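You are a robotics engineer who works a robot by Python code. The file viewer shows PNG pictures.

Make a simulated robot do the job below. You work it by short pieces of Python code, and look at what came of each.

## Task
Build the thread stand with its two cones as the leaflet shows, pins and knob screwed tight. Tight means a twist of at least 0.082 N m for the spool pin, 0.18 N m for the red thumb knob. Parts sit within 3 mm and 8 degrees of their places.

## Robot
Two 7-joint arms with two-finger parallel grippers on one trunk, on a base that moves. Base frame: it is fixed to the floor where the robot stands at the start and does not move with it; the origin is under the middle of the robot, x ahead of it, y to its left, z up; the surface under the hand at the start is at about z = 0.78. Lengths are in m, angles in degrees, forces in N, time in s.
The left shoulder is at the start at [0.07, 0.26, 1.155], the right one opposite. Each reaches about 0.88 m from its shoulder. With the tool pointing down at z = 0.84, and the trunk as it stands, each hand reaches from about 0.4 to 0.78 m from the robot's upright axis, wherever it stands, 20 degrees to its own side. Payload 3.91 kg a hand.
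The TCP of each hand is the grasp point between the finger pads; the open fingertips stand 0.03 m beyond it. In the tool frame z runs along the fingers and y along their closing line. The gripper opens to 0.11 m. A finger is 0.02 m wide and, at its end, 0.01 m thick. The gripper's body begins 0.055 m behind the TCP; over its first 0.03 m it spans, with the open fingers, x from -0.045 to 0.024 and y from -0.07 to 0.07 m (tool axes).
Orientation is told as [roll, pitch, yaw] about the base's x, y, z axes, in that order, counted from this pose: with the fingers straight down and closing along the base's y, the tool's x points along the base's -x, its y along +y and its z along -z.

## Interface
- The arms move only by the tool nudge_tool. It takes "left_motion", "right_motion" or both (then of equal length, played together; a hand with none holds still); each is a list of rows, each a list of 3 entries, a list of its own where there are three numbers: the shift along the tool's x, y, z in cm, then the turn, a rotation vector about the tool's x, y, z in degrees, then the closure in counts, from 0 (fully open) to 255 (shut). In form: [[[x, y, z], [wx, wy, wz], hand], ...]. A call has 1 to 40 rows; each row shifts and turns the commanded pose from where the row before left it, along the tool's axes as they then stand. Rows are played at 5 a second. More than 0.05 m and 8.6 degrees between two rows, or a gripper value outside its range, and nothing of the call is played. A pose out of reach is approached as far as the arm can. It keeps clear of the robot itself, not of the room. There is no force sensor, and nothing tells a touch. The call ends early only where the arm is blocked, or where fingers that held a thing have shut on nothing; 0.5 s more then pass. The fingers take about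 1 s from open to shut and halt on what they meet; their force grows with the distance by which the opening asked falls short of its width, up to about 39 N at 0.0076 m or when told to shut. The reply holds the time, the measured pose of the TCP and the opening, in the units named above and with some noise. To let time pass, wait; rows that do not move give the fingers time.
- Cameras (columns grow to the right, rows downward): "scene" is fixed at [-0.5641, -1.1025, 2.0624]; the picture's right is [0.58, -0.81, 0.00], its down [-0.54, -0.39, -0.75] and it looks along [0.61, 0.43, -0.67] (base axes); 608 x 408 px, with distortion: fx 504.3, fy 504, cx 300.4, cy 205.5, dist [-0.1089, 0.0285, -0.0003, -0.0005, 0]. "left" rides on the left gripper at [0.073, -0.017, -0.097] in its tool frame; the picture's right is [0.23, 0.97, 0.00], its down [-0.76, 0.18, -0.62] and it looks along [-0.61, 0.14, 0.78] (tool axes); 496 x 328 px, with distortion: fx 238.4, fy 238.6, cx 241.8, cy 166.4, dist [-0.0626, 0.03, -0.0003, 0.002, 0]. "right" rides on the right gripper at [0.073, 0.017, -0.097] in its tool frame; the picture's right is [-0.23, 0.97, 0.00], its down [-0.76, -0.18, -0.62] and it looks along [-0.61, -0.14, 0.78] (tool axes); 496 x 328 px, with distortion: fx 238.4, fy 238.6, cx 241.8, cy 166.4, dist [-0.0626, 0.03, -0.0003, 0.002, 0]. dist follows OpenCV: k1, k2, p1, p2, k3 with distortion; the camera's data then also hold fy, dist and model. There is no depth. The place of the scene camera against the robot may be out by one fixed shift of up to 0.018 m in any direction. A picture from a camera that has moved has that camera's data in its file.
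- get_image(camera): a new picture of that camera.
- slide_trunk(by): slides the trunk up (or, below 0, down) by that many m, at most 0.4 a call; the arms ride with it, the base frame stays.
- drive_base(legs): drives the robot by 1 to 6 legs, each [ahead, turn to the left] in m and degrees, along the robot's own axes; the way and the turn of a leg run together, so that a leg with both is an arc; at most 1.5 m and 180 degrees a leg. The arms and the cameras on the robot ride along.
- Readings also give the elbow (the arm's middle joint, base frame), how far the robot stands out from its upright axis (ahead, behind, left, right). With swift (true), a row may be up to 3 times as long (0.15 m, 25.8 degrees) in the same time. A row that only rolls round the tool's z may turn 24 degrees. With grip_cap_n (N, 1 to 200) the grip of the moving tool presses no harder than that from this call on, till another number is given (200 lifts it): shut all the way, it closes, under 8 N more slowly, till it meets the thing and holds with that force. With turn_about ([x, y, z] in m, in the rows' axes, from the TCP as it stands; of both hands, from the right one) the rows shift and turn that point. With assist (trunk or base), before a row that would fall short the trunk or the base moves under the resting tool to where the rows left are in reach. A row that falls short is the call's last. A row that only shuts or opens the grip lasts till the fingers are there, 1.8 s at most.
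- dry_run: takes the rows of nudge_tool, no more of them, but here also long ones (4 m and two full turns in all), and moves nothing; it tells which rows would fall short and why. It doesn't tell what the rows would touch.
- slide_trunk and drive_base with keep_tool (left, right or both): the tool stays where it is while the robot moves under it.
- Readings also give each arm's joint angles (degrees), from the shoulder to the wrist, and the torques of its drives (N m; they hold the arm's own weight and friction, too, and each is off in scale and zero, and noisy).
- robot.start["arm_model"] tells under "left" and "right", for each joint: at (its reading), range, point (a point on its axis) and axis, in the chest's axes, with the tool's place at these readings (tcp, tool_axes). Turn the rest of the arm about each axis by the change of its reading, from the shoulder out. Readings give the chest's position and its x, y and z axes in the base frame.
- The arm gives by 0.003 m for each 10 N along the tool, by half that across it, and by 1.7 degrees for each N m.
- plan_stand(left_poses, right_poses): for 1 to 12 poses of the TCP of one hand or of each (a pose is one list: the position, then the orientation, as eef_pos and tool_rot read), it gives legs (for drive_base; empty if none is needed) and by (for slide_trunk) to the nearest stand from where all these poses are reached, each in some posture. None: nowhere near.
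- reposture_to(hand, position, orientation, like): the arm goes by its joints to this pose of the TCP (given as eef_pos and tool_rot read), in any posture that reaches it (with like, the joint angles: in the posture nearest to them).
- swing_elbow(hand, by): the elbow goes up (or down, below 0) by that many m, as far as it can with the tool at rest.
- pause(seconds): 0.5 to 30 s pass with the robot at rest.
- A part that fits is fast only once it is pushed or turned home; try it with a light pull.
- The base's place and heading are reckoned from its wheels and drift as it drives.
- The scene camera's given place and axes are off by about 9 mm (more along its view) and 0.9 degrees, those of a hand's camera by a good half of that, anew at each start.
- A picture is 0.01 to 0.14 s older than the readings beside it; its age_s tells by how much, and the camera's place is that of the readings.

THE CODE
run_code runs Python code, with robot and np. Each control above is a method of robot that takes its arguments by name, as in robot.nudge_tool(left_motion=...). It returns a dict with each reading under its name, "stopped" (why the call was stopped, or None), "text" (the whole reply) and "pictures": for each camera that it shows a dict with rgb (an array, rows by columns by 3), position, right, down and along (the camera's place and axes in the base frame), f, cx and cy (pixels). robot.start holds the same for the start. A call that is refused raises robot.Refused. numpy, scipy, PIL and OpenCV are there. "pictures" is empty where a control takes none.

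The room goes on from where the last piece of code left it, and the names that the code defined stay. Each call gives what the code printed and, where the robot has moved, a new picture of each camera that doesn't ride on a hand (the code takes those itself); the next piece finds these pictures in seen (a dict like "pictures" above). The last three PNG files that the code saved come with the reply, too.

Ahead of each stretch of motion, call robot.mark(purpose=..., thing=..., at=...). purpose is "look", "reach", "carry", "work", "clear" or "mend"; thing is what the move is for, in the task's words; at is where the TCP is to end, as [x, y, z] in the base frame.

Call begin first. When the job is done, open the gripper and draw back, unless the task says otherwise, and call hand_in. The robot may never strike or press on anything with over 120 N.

Request:
begin()

```text
The code runs in /workdir/runs/start0.
t: 0.0
left_eef_pos: [0.3108, -0.0599, 1.0729]
left_tool_rot: [0.1, 0.0, 0.0]
left_gripper_width: 0.1099
left_joint angles: [128.4, -7.7, -88.8, 115.1, -67.8, 32.0, -140.4]
left_joint torques: [15.69, 8.35, 6.03, -4.68, -0.22, -0.07, 0.03]
left_elbow: [0.3606, 0.1765, 1.3867]
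right_eef_pos: [0.3874, -0.5105, 1.0952]
right_tool_rot: [-0.1, 0.0, 0.0]
right_gripper_width: 0.1101
right_joint angles: [-9.9, 130.5, 9.8, 112.6, -69.7, 35.1, 126.3]
right_joint torques: [9.51, 9.47, 7.16, -3.69, -0.27, 0.24, -0.05]
right_elbow: [0.1421, -0.5442, 1.3928]
trunk travel left (down, up): [-0.665, 0.275]
robot x, y, heading: [-0.0019, 0.0035, 0.1]
stands out: [0.443, 0.284, 0.324, 0.627]
chest position: [0.0004, 0.0001, 1.1556]
chest axes: [[1.0, 0.0, -0.0001], [0.0, 1.0, 0.0003], [0.0001, -0.0003, 1.0]]
at 0 s; pictures: scene
```

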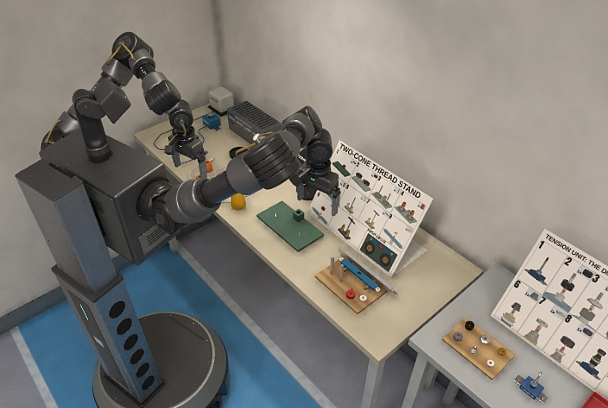

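```python
from PIL import Image
import cv2, json
print(robot.start.keys())
print(robot.start['arm_model'])
P={}
for c in ['scene','left','right']:
    r=robot.get_image(camera=c)
    p=r['pictures'][c]; P[c]=p
    print(c,{k:v for k,v in p.items() if k!='rgb'})
    im=Image.fromarray(p['rgb']); im.resize((im.width*3,im.height*3),Image.LANCZOS).save(c+'.png')
```

```text
dict_keys(['stopped', 'text', 't', 'left_eef_pos', 'left_tool_rot', 'left_gripper_width', 'left_joint angles', 'left_joint torques', 'left_elbow', 'right_eef_pos', 'right_tool_rot', 'right_gripper_width', 'right_joint angles', 'right_joint torques', 'right_elbow', 'trunk travel left (down, up)', 'robot x, y, heading', 'stands out', 'chest position', 'chest axes', 'pictures', 'arm_model'])
{'left': {'at': [128.41, -7.66, -88.79, 115.06, -67.79, 32.0, -140.39], 'range': [[-66.0, 170.0], [-23.0, 147.0], [-147.0, 147.0], [2.0, 144.0], [-84.0, 84.0], [-115.0, 115.0], [-172.0, 172.0]], 'point': [[0.0699, 0.1881, 0.0], [0.0699, 0.2604, 0.0], [0.158, 0.2453, 0.0699], [0.36, 0.1793, 0.231], [0.2793, -0.0326, 0.173], [0.3109, -0.0588, 0.1073], [0.311, -0.0588, 0.0523]], 'axis': [[0.0, -1.0, 0.0003], [-0.6214, 0.0002, 0.7835], [-0.7765, 0.1331, -0.6159], [0.6191, -0.0211, -0.7851], [-0.6536, 0.5403, -0.5299], [0.6371, 0.7708, 0.0002], [-0.0002, -0.0001, 1.0]], 'slides': [False, False, False, False, False, False, False], 'tcp': [0.311, -0.0588, -0.0827], 'tool_axes': [[-1.0, -0.0005, -0.0002], [-0.0005, 1.0, 0.0001], [0.0002, 0.0001, -1.0]]}, 'right': {'at': [-9.86, 130.54, 9.78, 112.56, -69.68, 35.13, 126.27], 'range': [[-66.0, 170.0], [-23.0, 147.0], [-147.0, 147.0], [2.0, 144.0], [-84.0, 84.0], [-115.0, 115.0], [-172.0, 172.0]], 'point': [[0.0699, -0.1875, 0.0001], [0.0699, -0.2599, 0.0001], [0.0825, -0.3461, 0.0729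], [0.1427, -0.5439, 0.2413], [0.3607, -0.4731, 0.1932], [0.387, -0.5091, 0.1298], [0.3871, -0.5091, 0.0748]], 'axis': [[0.0, -1.0, 0.0003], [-0.9852, 0.0, 0.1711], [0.1112, -0.7598, 0.6406], [-0.0392, 0.6407, 0.7668], [0.4837, -0.6593, 0.5757], [0.8063, 0.5915, -0.0001], [0.0001, -0.0002, -1.0]], 'slides': [False, False, False, False, False, False, False], 'tcp': [0.3871, -0.5091, -0.0602], 'tool_axes': [[-1.0, 0.0002, -0.0001], [0.0002, 1.0, -0.0002], [0.0001, -0.0002, -1.0]]}}
scene {'position': array([-0.5641, -1.1025,  2.0624]), 'right': array([ 0.5795, -0.815 ,  0.    ]), 'down': array([-0.5421, -0.3855, -0.7467]), 'along': array([ 0.6085,  0.4327, -0.6652]), 'f': 504.3, 'cx': 300.4, 'cy': 205.5, 'fy': 504.0, 'dist': array([-0.1089,  0.0285, -0.0003, -0.0005,  0.    ]), 'model': 'radial', 'age_s': 0.03}
left {'position': array([ 0.2372, -0.0768,  1.169 ]), 'right': array([-2.281e-01,  9.736e-01, -6.000e-04]), 'down': array([0.7616, 0.1788, 0.6229]), 'along': array([ 0.6066,  0.1417, -0.7823]), 'f': 238.4, 'cx': 241.8, 'cy': 166.4, 'fy': 238.6, 'dist': array([-0.0626,  0.03  , -0.0003,  0.002 ,  0.    ]), 'model': 'radial', 'age_s': 0.021}
right {'position': array([ 0.3152, -0.4928,  1.192 ]), 'right': array([ 2.287e-01,  9.735e-01, -3.000e-04]), 'down': array([ 0.7613, -0.1787,  0.6234]), 'along': array([ 0.6068, -0.1428, -0.7819]), 'f': 238.4, 'cx': 241.8, 'cy': 166.4, 'fy': 238.6, 'dist': array([-0.0626,  0.03  , -0.0003,  0.002 ,  0.    ]), 'model': 'radial', 'age_s': 0.045}
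at 0 s; pictures: scene.png, left.png, right.png
```

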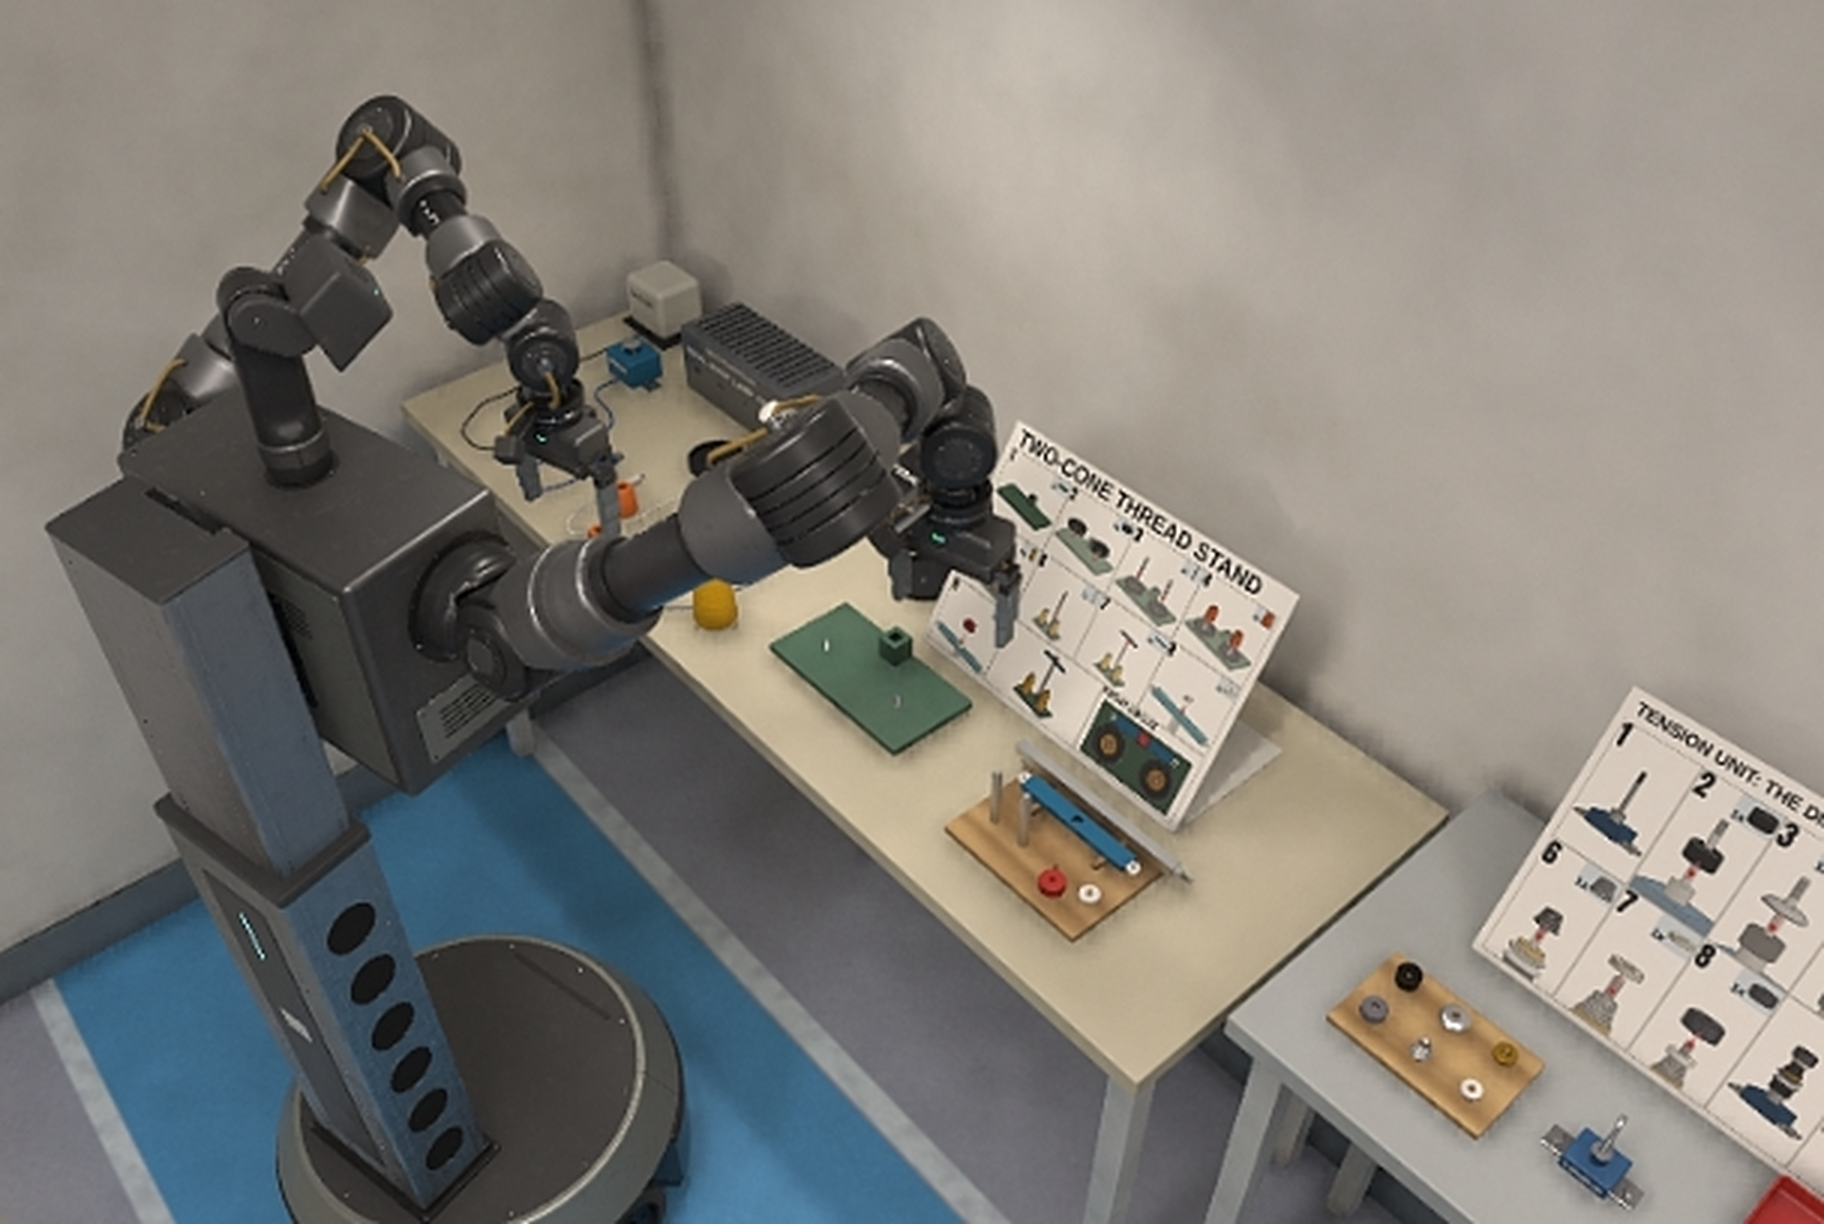

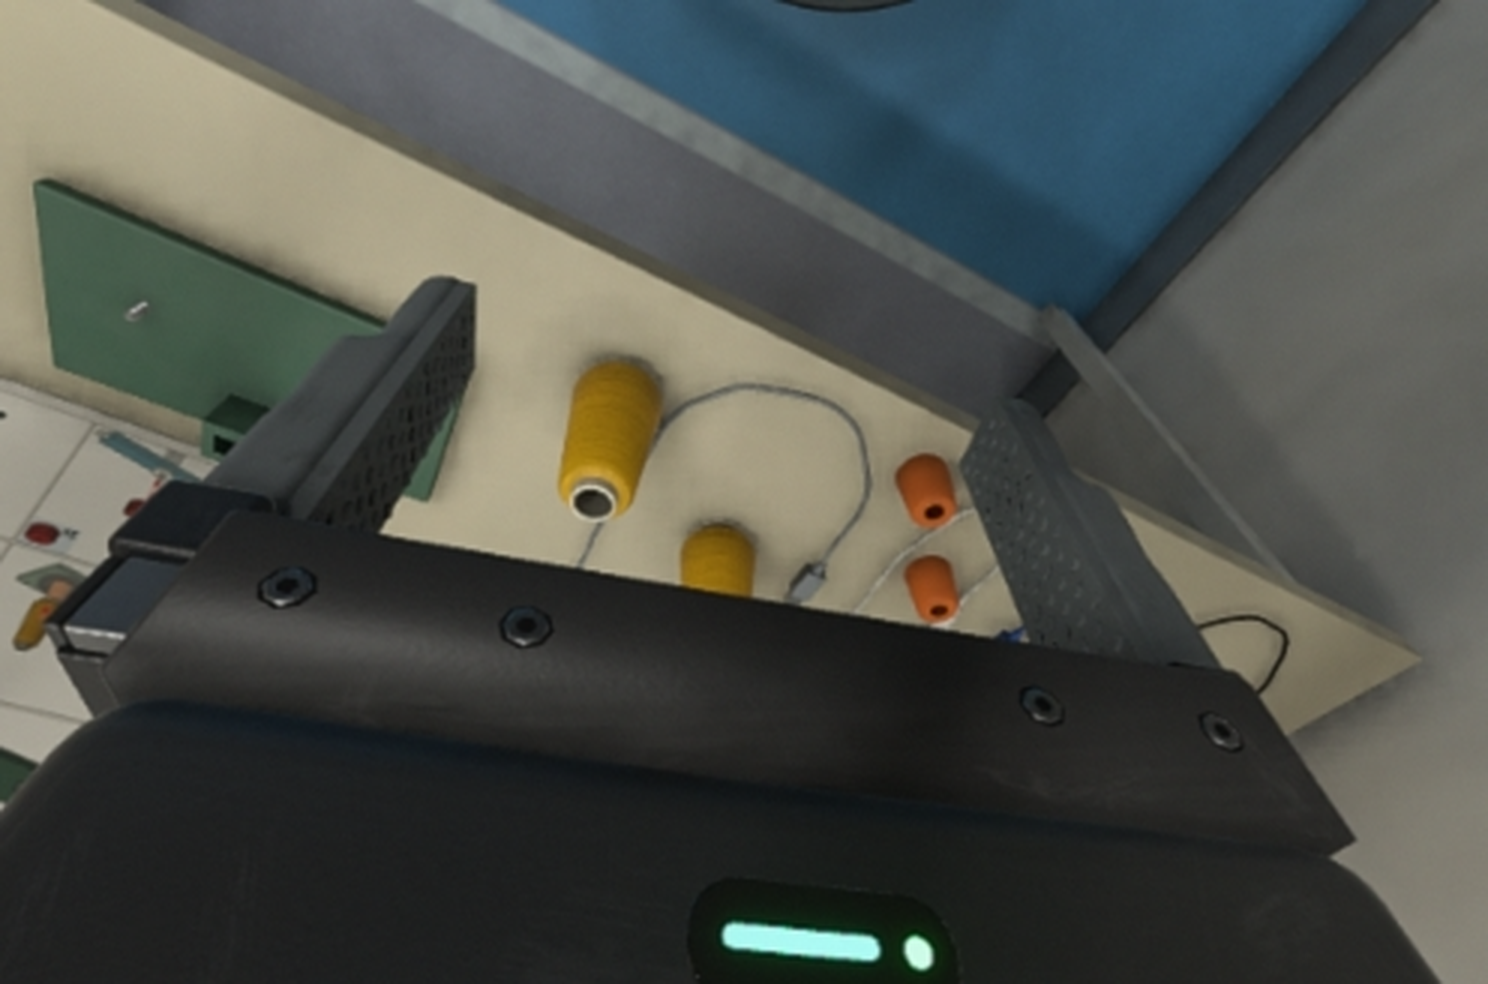

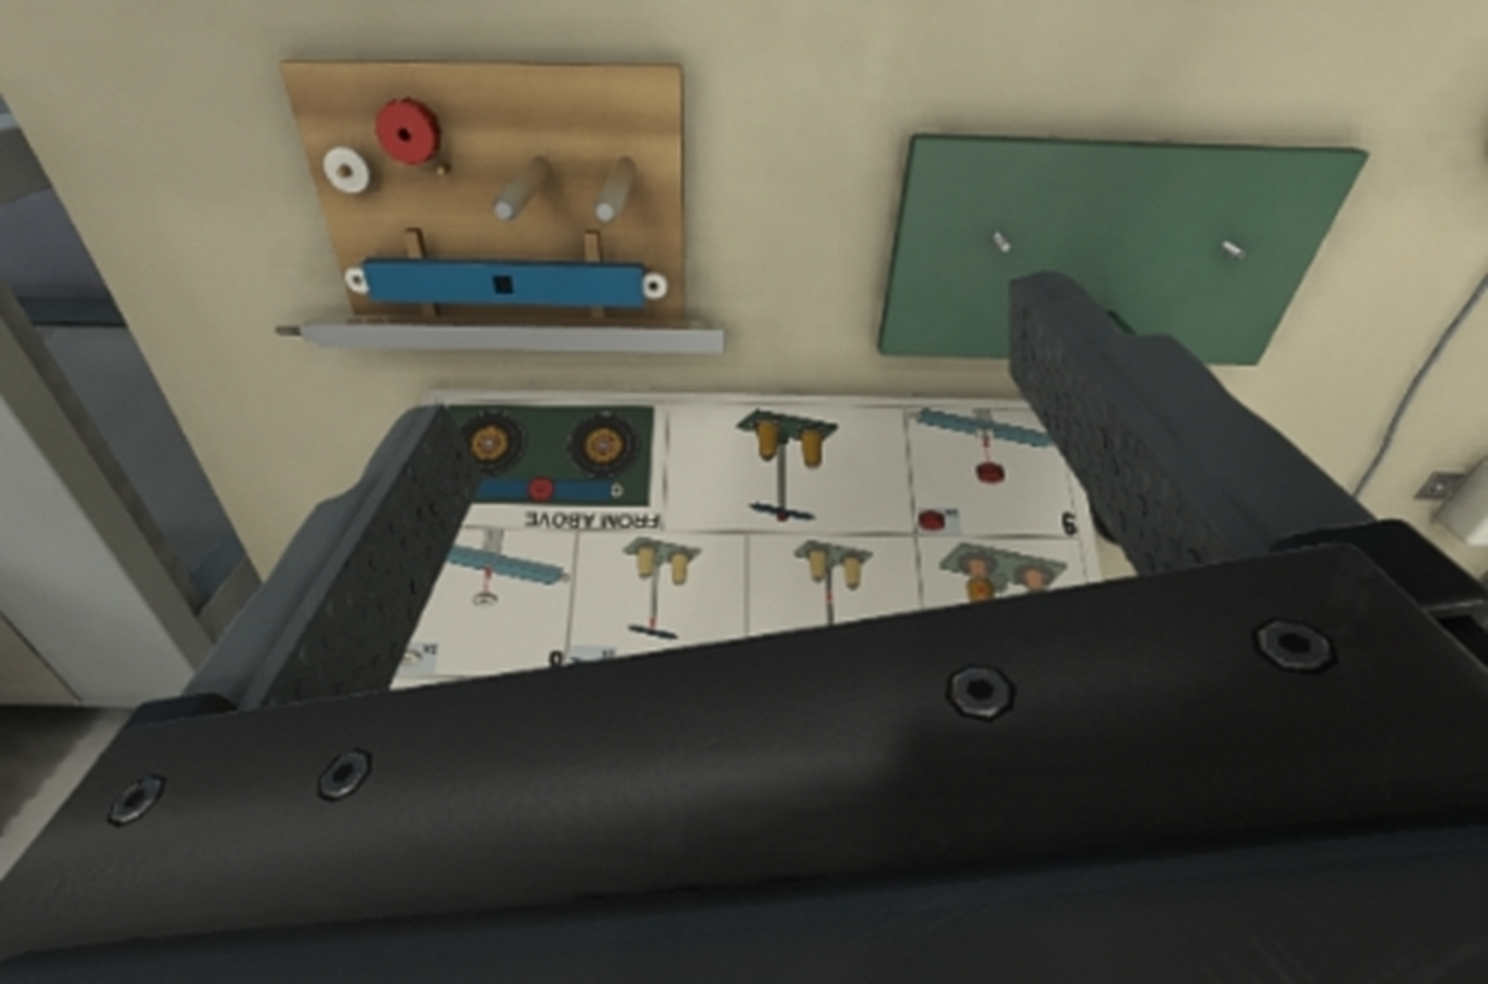

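```python
from scipy.spatial.transform import Rotation as Rot
def grab(c,n=1):
    acc=None
    for i in range(n):
        r=robot.get_image(camera=c); p=r['pictures'][c]
        acc=p['rgb'].astype(float) if acc is None else acc+p['rgb']
    p=dict(p); p['rgb']=np.clip(acc/n,0,255).astype(np.uint8); p['f32']=acc/n
    return p
def crop(p,x0,y0,x1,y1,s,name,rot=False,grid=False):
    a=p['rgb'][y0:y1,x0:x1]
    b=cv2.resize(a,None,fx=s,fy=s,interpolation=cv2.INTER_CUBIC)
    if grid:
        b=b.copy()
        st=grid if grid is not True else 10
        for x in range((x0//st+1)*st,x1,st):
            X=int((x-x0+0.5)*s); cv2.line(b,(X,0),(X,8),(255,255,0),1); cv2.putText(b,str(x),(X-12,20),0,0.4,(255,255,0),1)
        for y in range((y0//st+1)*st,y1,st):
            Y=int((y-y0+0.5)*s); cv2.line(b,(0,Y),(8,Y),(255,255,0),1); cv2.putText(b,str(y),(10,Y+4),0,0.4,(255,255,0),1)
    if rot: b=b[::-1,::-1]
    Image.fromarray(np.ascontiguousarray(b)).save(name)
S0=grab('scene',12); R0=grab('right',8); L0=grab('left',8)
crop(S0,300,130,445,285,9,'a.png')
crop(R0,120,120,380,240,6,'b.png',rot=True)
crop(S0,170,130,410,320,6,'c.png',grid=True)
```

```text
at 0 s; pictures: a.png, b.png, c.png
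```

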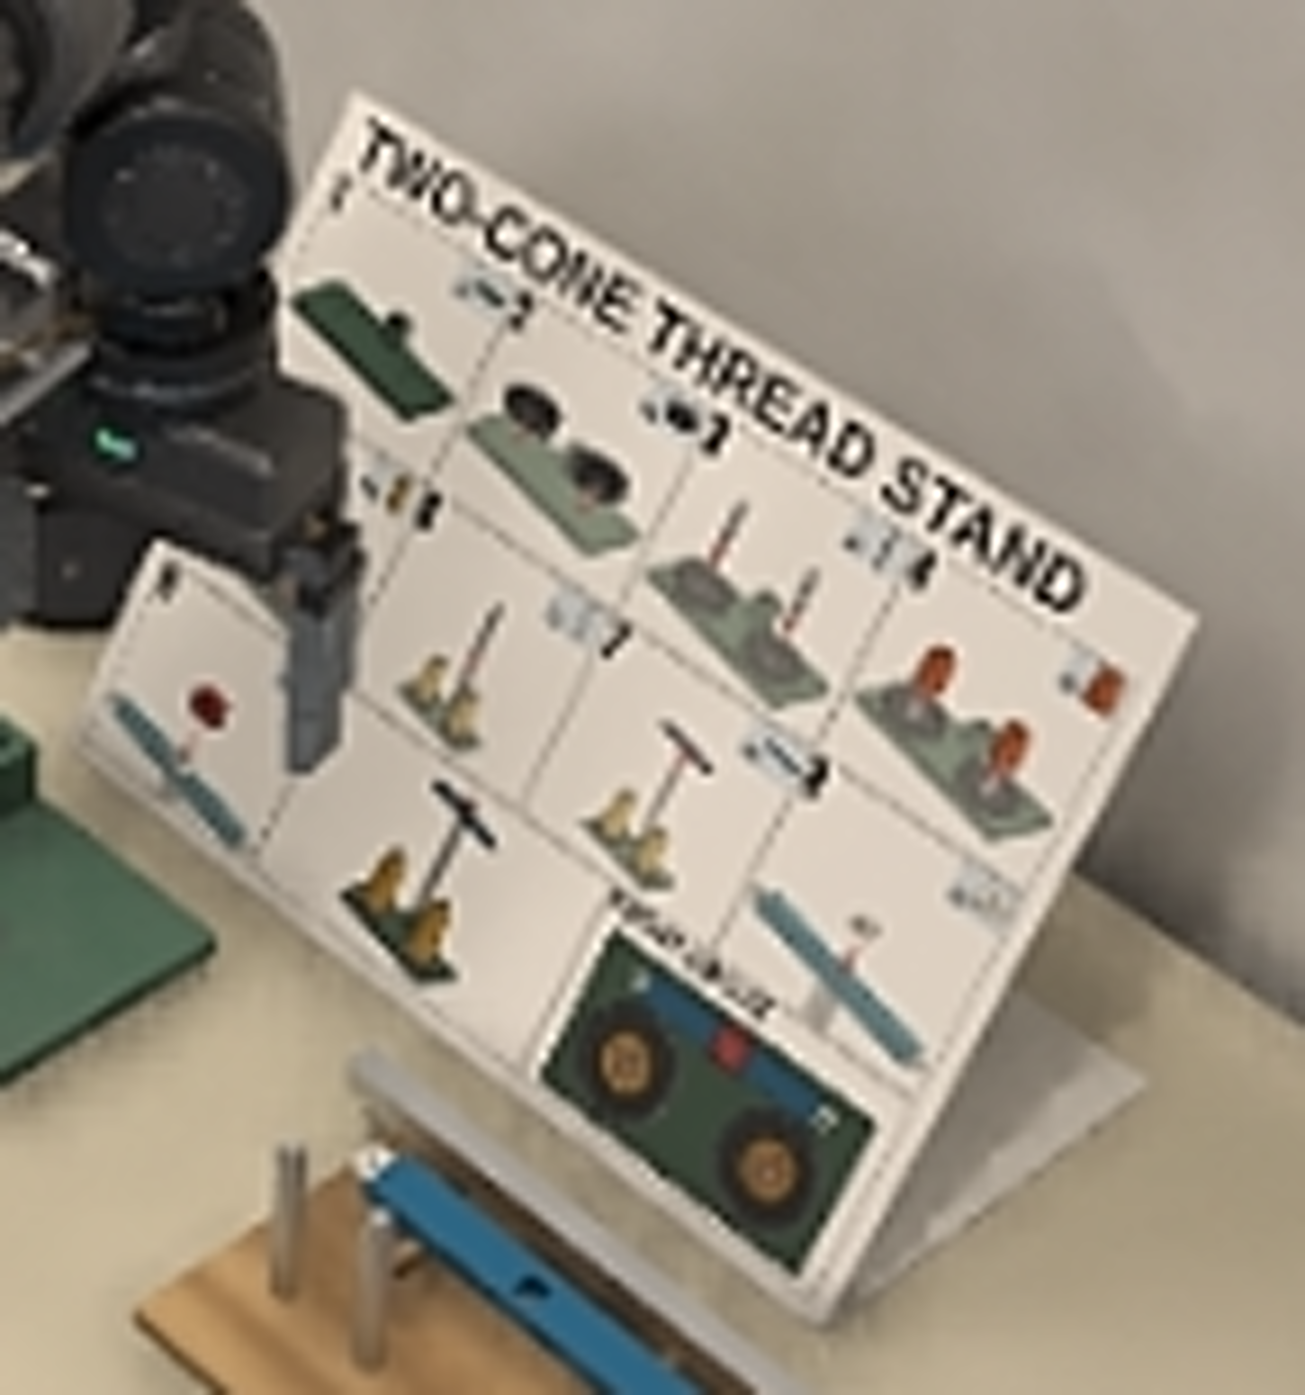

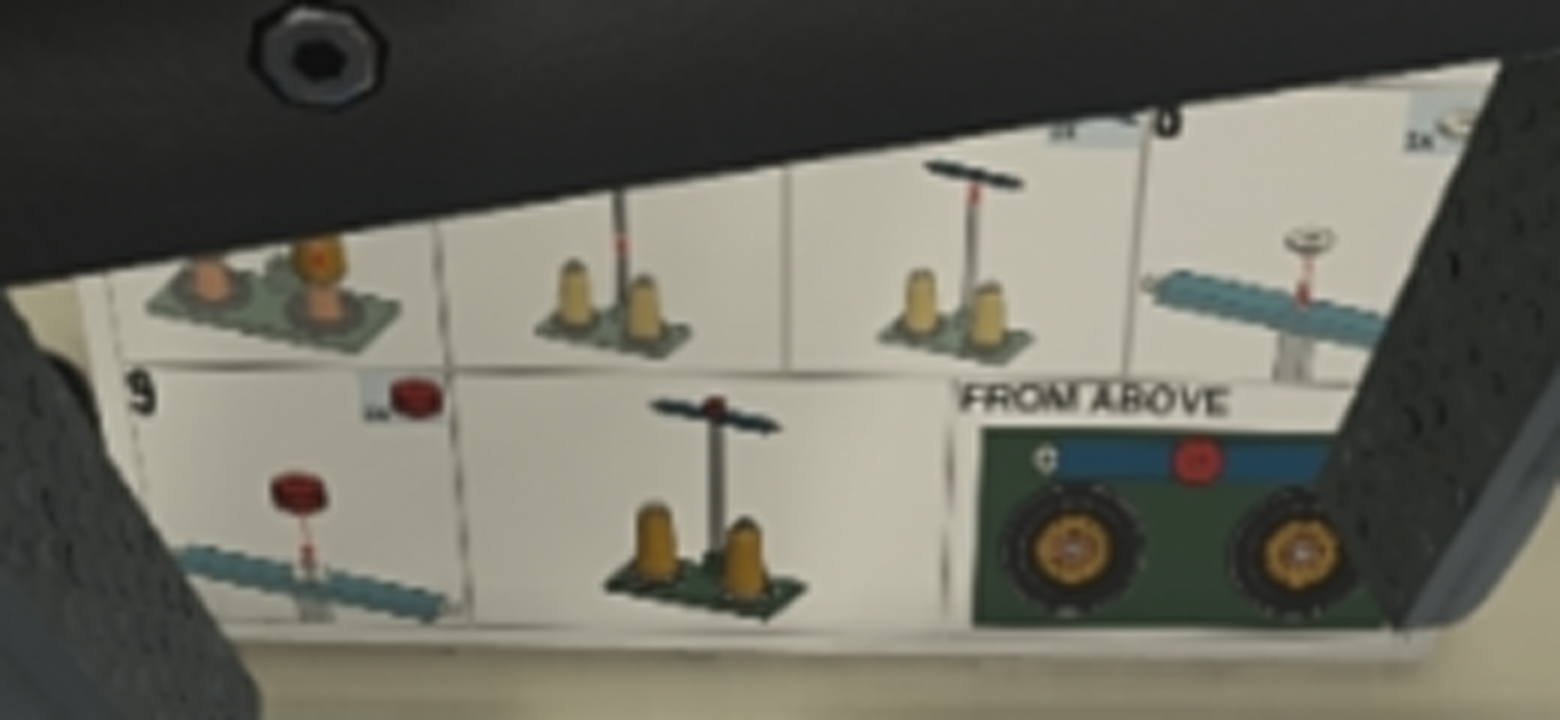

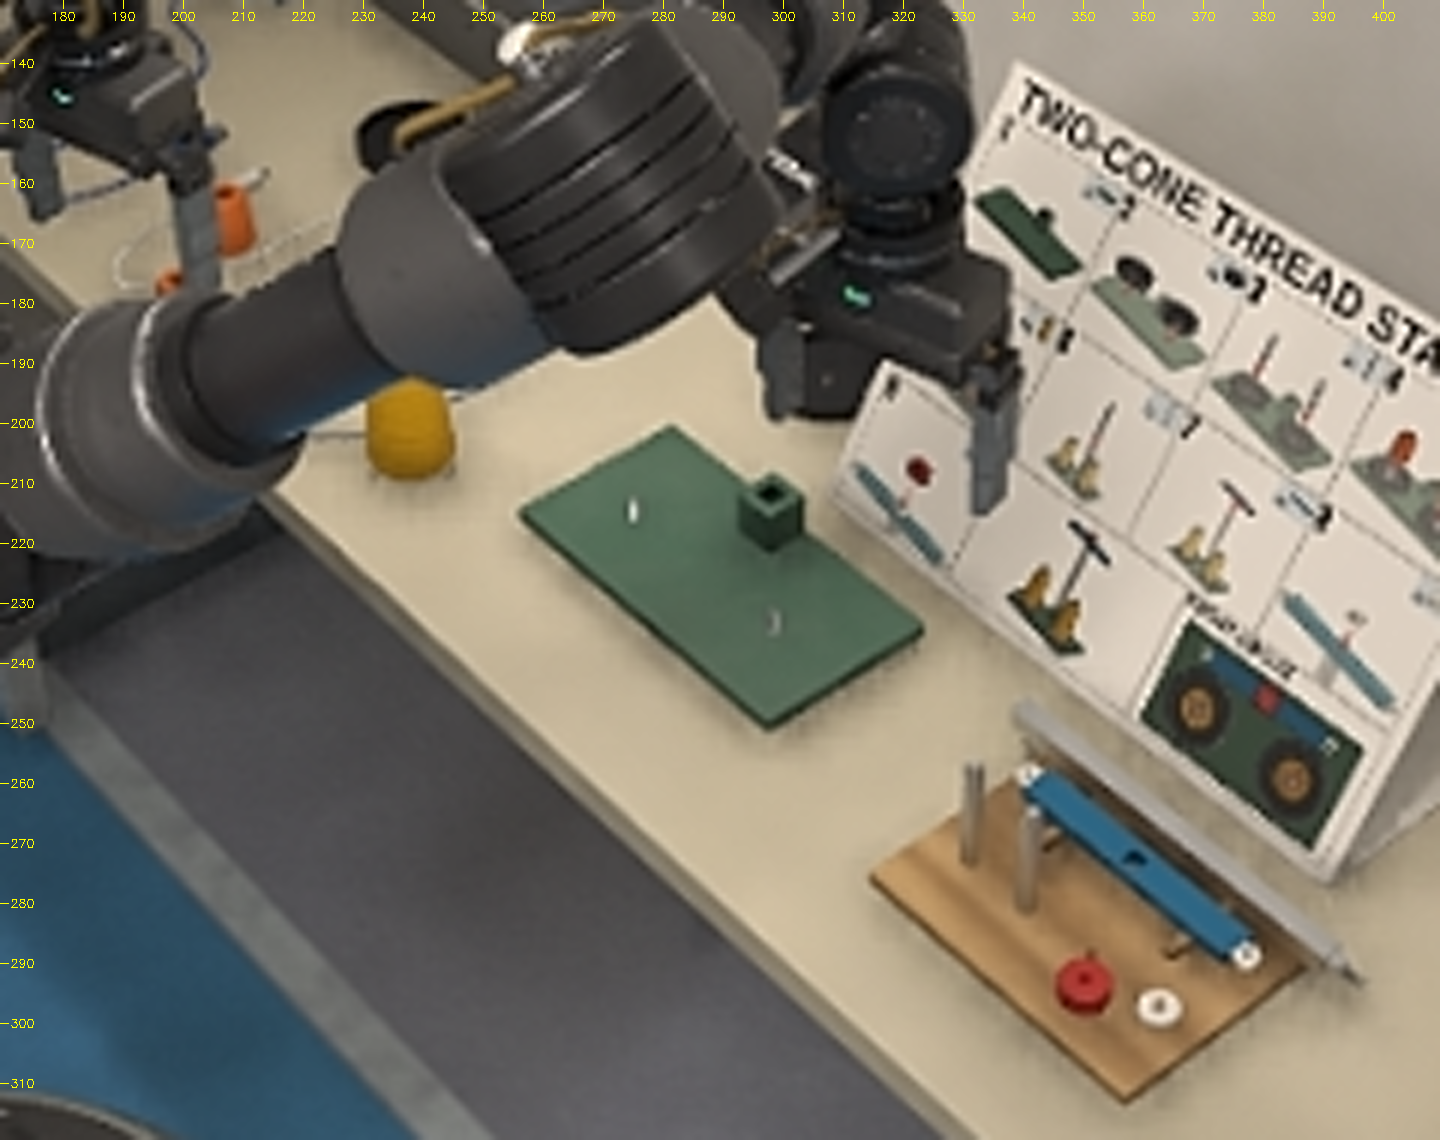

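```python
def Kof(p): return np.array([[p['f'],0,p['cx']],[0,p['fy'],p['cy']],[0,0,1.]])
def Rof(p):
    M=np.stack([p['right'],p['down'],p['along']],1); U,_,Vt=np.linalg.svd(M); return U@Vt
def ray(p,u,v):
    n=cv2.undistortPoints(np.array([[[u,v]]],float),Kof(p),np.array(p['dist']),None,None,None) [0,0]
    d=Rof(p)@np.array([n[0],n[1],1]); return np.array(p['position'],float),d/np.linalg.norm(d)
def onz(p,u,v,z):
    o,d=ray(p,u,v); return o+d*(z-o[2])/d[2]
def proj(p,X):
    X=np.atleast_2d(np.array(X,float)); Xc=(X-p['position'])@Rof(p)
    uv,_=cv2.projectPoints(Xc,np.zeros(3),np.zeros(3),Kof(p),np.array(p['dist'])); return uv[:,0]
def tri(obs):
    A=np.zeros((3,3)); b=np.zeros(3)
    for p,u,v in obs:
        o,d=ray(p,u,v); M=np.eye(3)-np.outer(d,d); A+=M; b+=M@o
    X=np.linalg.solve(A,b)
    return X,[np.round(proj(p,X)[0]-[u,v],1) for p,u,v in obs]
np.set_printoptions(precision=4,suppress=True,linewidth=150)
def ortho(p,x0,x1,y0,y1,z,res,name=None):
    xs=np.arange(x1,x0,-res); ys=np.arange(y1,y0,-res)
    X,Y=np.meshgrid(xs,ys,indexing='ij')
    pts=np.stack([X.ravel(),Y.ravel(),np.full(X.size,z)],1)
    uv=proj(p,pts).reshape(X.shape+(2,)).astype(np.float32)
    Xc=((pts-p['position'])@Rof(p)); bad=((Xc[:,2]<=0)|(np.hypot(Xc[:,0],Xc[:,1])>1.7*Xc[:,2])).reshape(X.shape)
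    im=cv2.remap(p['rgb'],uv[...,0],uv[...,1],cv2.INTER_CUBIC); im[bad]=0
    st=0.1 if (y1-y0)>0.5 else (0.02 if (y1-y0)>0.12 else 0.01)
    for x in np.arange(np.ceil(x0/st)*st,x1,st):
        r=int(round((x1-x)/res)); cv2.line(im,(0,r),(10,r),(255,255,0),1); cv2.putText(im,'%.2f'%x,(12,r+4),0,0.4,(255,0,255),1)
        for y in np.arange(np.ceil(y0/st)*st,y1,st):
            cv2.circle(im,(int(round((y1-y)/res)),r),1,(255,0,255),-1)
    for y in np.arange(np.ceil(y0/st)*st,y1,st):
        c=int(round((y1-y)/res)); cv2.line(im,(c,0),(c,10),(255,255,0),1); cv2.putText(im,'%.2f'%y,(c-18,22),0,0.4,(255,0,255),1)
    if name: Image.fromarray(im).save(name)
    return im
ortho(S0,0.1,1.1,-1.0,0.8,0.78,0.001,'a.png')
ortho(R0,0.2,0.8,-0.9,0.1,0.78,0.0007,'b.png')
ortho(L0,0.2,0.9,-0.5,0.6,0.78,0.0007,'c.png')
def c6(x,y): return (170+(x+.5)/6-.5,130+(y+.5)/6-.5)
def c3(x,y): return ((x+.5)/3-.5,(y+.5)/3-.5)
print('base corners')
print(tri([(S0,*c6(769,721)),(R0,*c3(913,137)),(L0,*c3(35,185))]))
print(tri([(S0,*c6(924,627)),(R0,*c3(880,352)),(L0,*c3(53,366))]))
print(tri([(S0,*c6(519,512)),(R0,*c3(1367,152))]))
print(tri([(S0,*c6(671,425)),(R0,*c3(1257,364)),(L0,*c3(428,500))]))
print(tri([(R0,*c3(913,137)),(L0,*c3(35,185))]))
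print(tri([(R0,*c3(880,352)),(L0,*c3(53,366))]))
print(tri([(R0,*c3(1257,364)),(L0,*c3(428,500))]))
```

```text
base corners
(array([ 0.4125, -0.4077,  0.7867]), [array([2.6, 0.6]), array([ 5.7, -3.8]), array([-1.1, -0.2])])
(array([ 0.5286, -0.4379,  0.788 ]), [array([2.4, 0.2]), array([ 4.4, -4.4]), array([-1.6,  1.3])])
(array([ 0.4943, -0.1443,  0.7462]), [array([0.7, 0.9]), array([3.2, 0. ])])
(array([ 0.5857, -0.2072,  0.7897]), [array([2.5, 0.4]), array([ 4. , -5.6]), array([0.4, 2.8])])
(array([ 0.4179, -0.4151,  0.7764]), [array([-0.2, -0.5]), array([0.2, 0.5])])
(array([ 0.5383, -0.4461,  0.7762]), [array([-0.6, -1.8]), array([0.2, 1.9])])
(array([ 0.5937, -0.2107,  0.7822]), [array([-1.2, -3.3]), array([-0.1,  3.2])])
at 0 s; pictures: a.png, b.png, c.png
```

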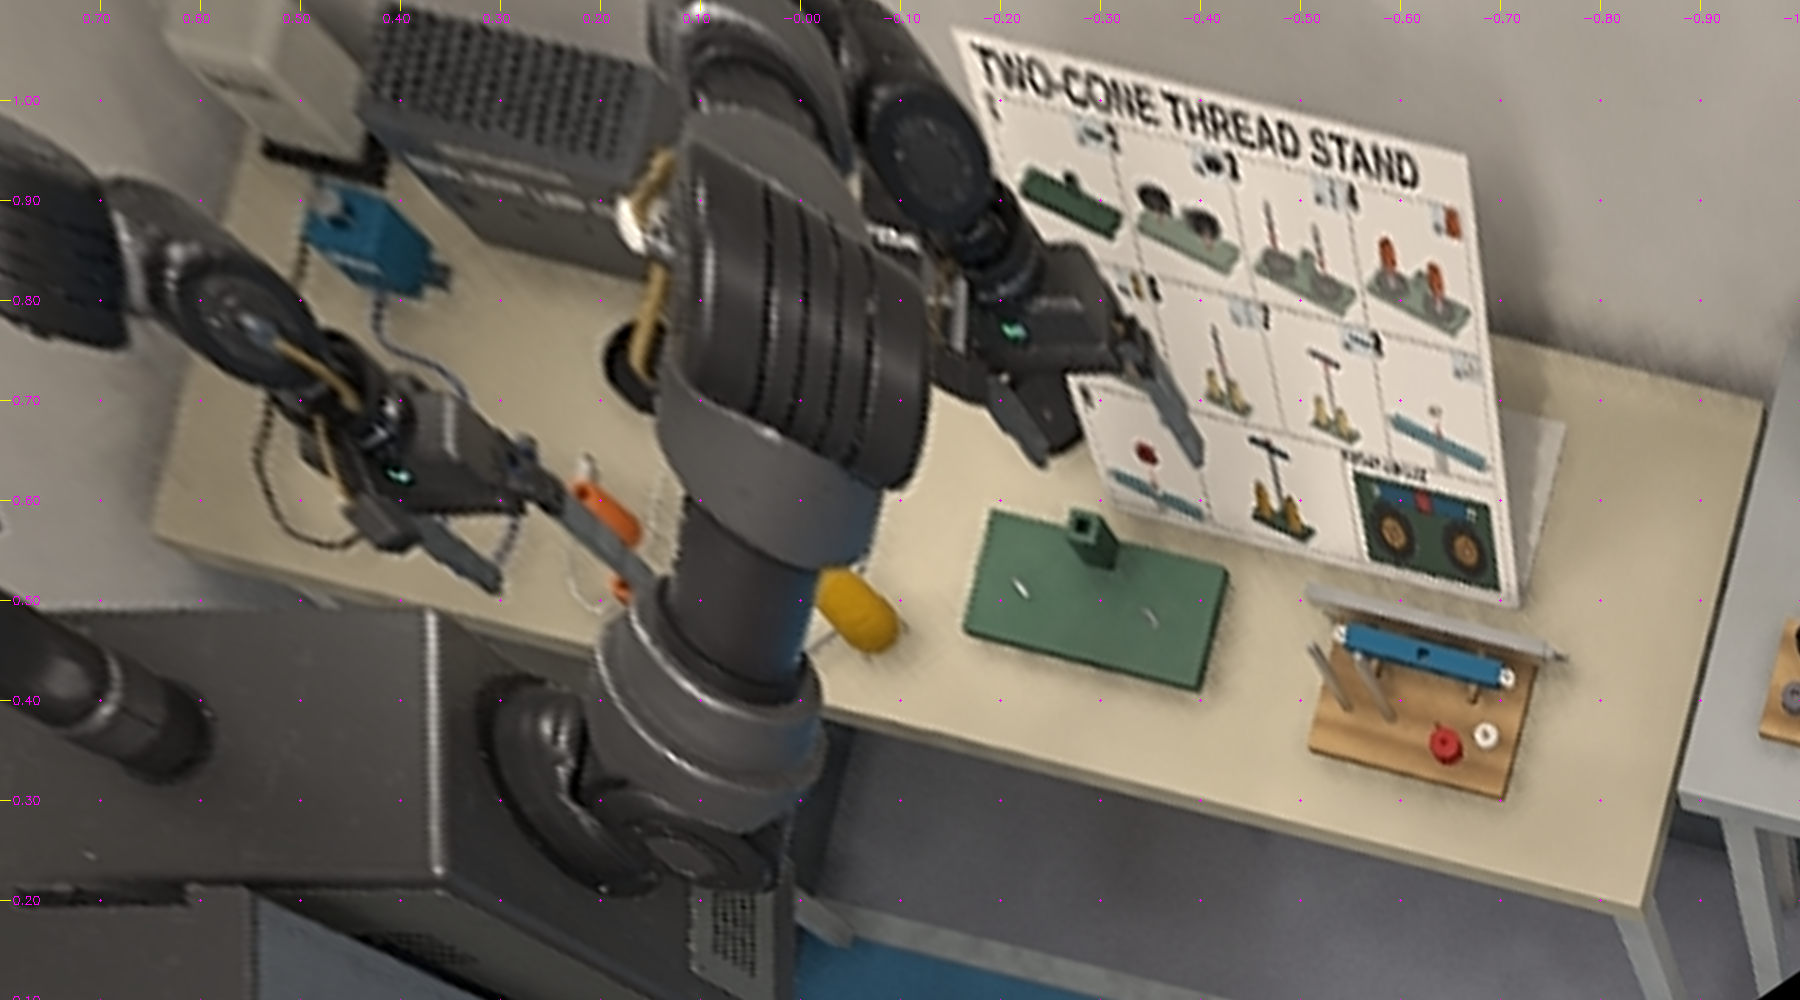

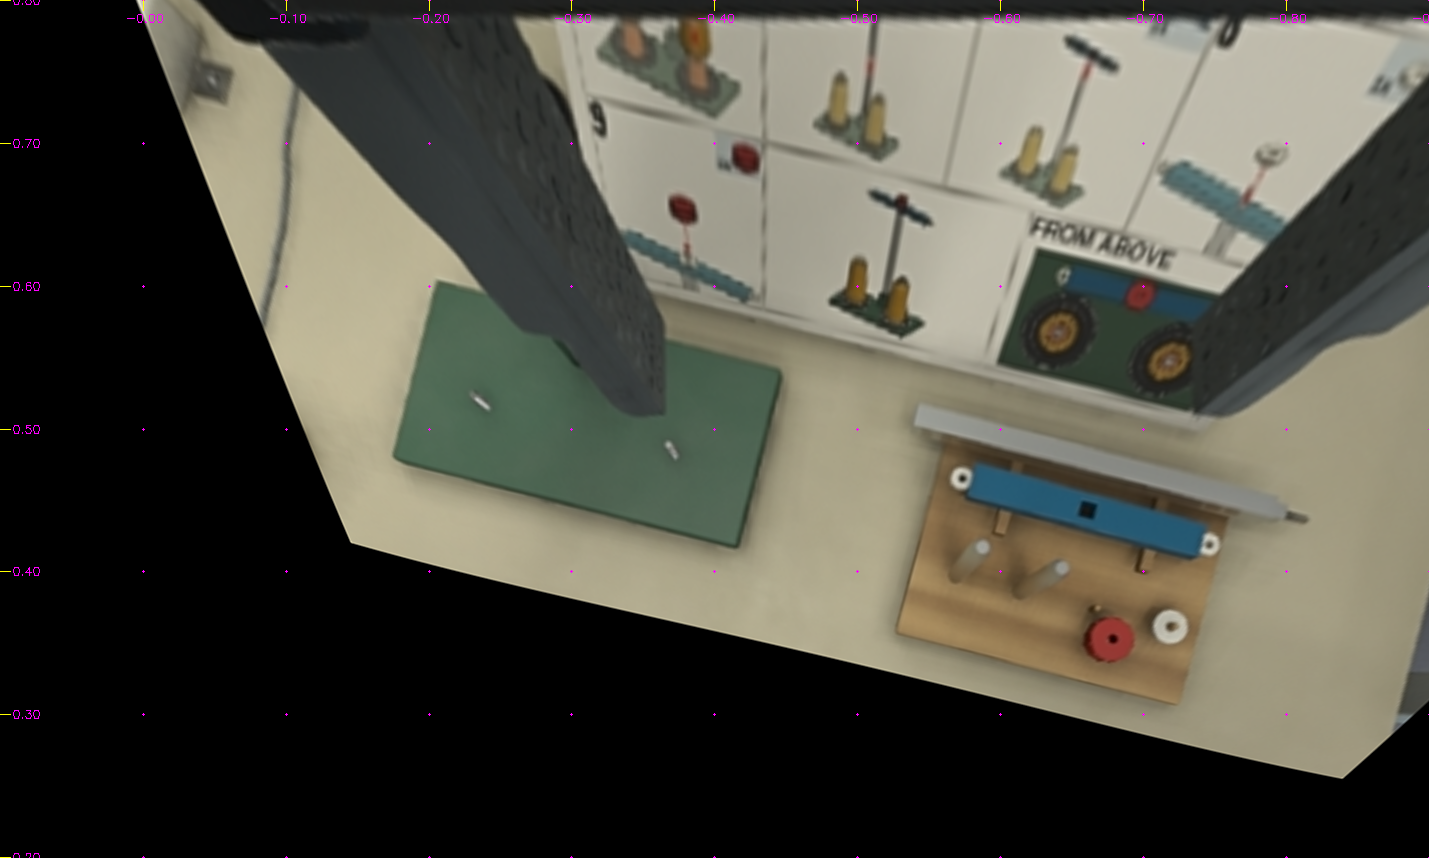

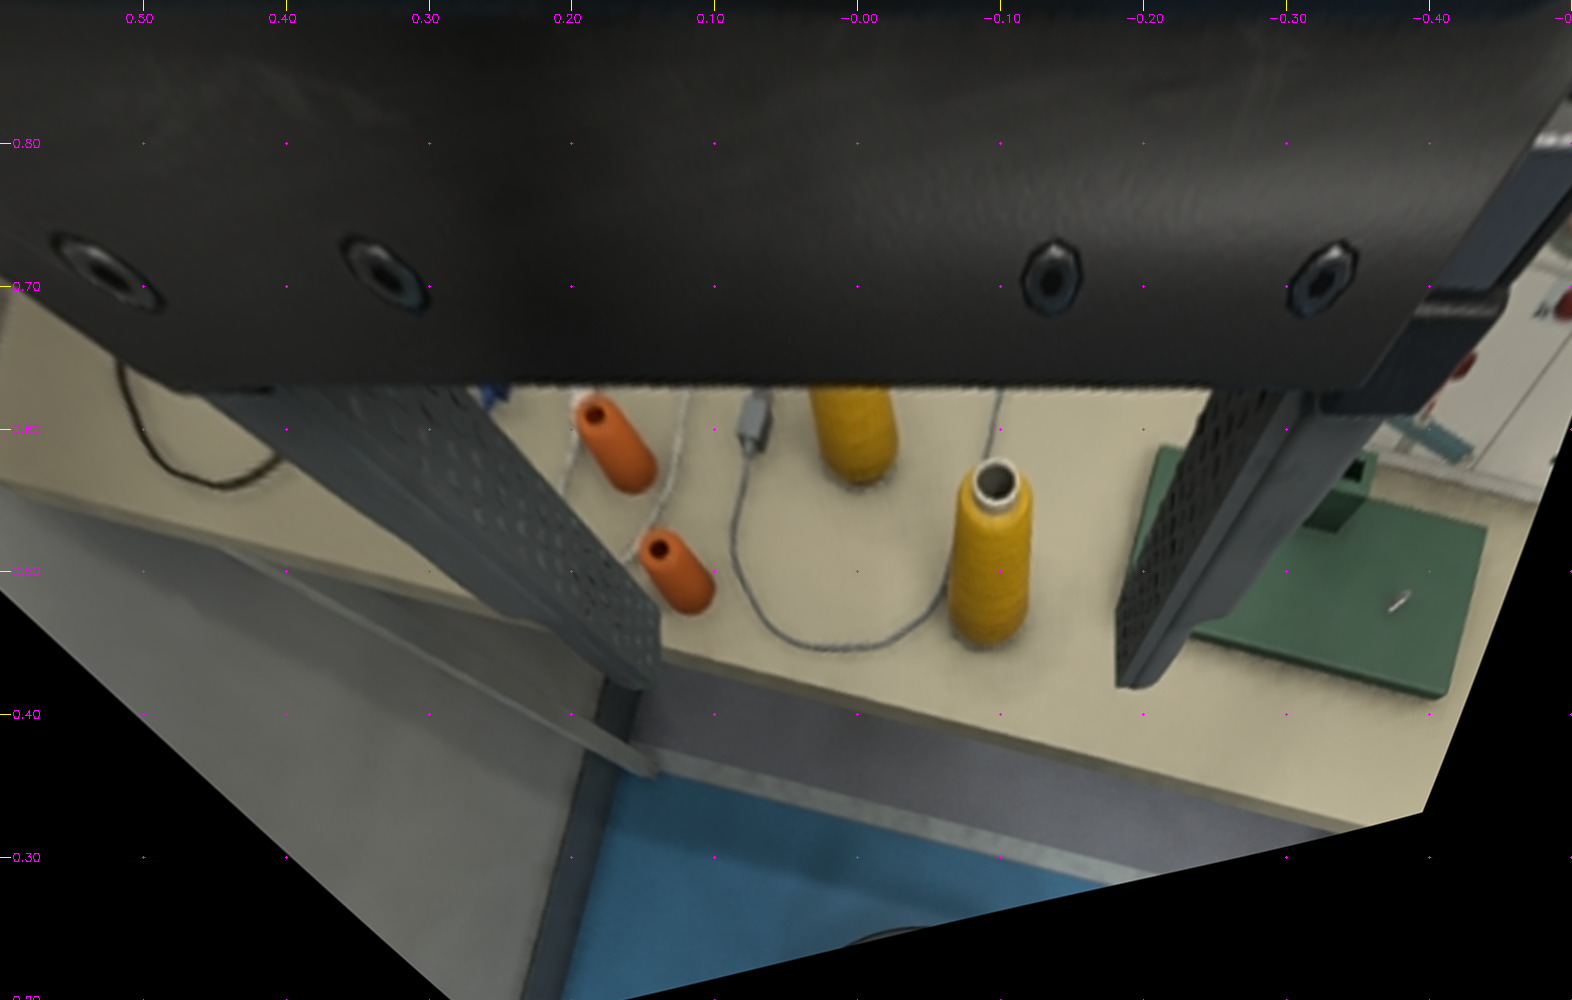

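```python
r=robot.get_image(camera='left'); print(r.keys()); print(r['text'])
for i in range(6):
    r=robot.get_image(camera='right'); p=r['pictures']['right']; print(p['position'],p['along'],r.get('right_eef_pos'),r.get('right_tool_rot'),r.get('right_joint torques'),r.get('t'))
import inspect
print([m for m in dir(robot) if not m.startswith('_')])
crop(R0,80,10,250,130,9,'a.png',grid=True)
crop(S0,280,140,345,225,14,'b.png',grid=True)
crop(L0,170,100,350,220,8,'c.png',grid=True)
```

```text
dict_keys(['stopped', 'text', 'taken', 'pictures'])
taken
[ 0.3152 -0.4928  1.192 ] [ 0.6068 -0.1428 -0.7819] None None None None
[ 0.3152 -0.4928  1.192 ] [ 0.6068 -0.1428 -0.7819] None None None None
[ 0.3152 -0.4928  1.192 ] [ 0.6068 -0.1428 -0.7819] None None None None
[ 0.3152 -0.4928  1.192 ] [ 0.6068 -0.1428 -0.7819] None None None None
[ 0.3152 -0.4928  1.192 ] [ 0.6068 -0.1428 -0.7819] None None None None
[ 0.3152 -0.4928  1.192 ] [ 0.6068 -0.1428 -0.7819] None None None None
['Refused', 'start']
at 0 s; pictures: a.png, b.png, c.png
```

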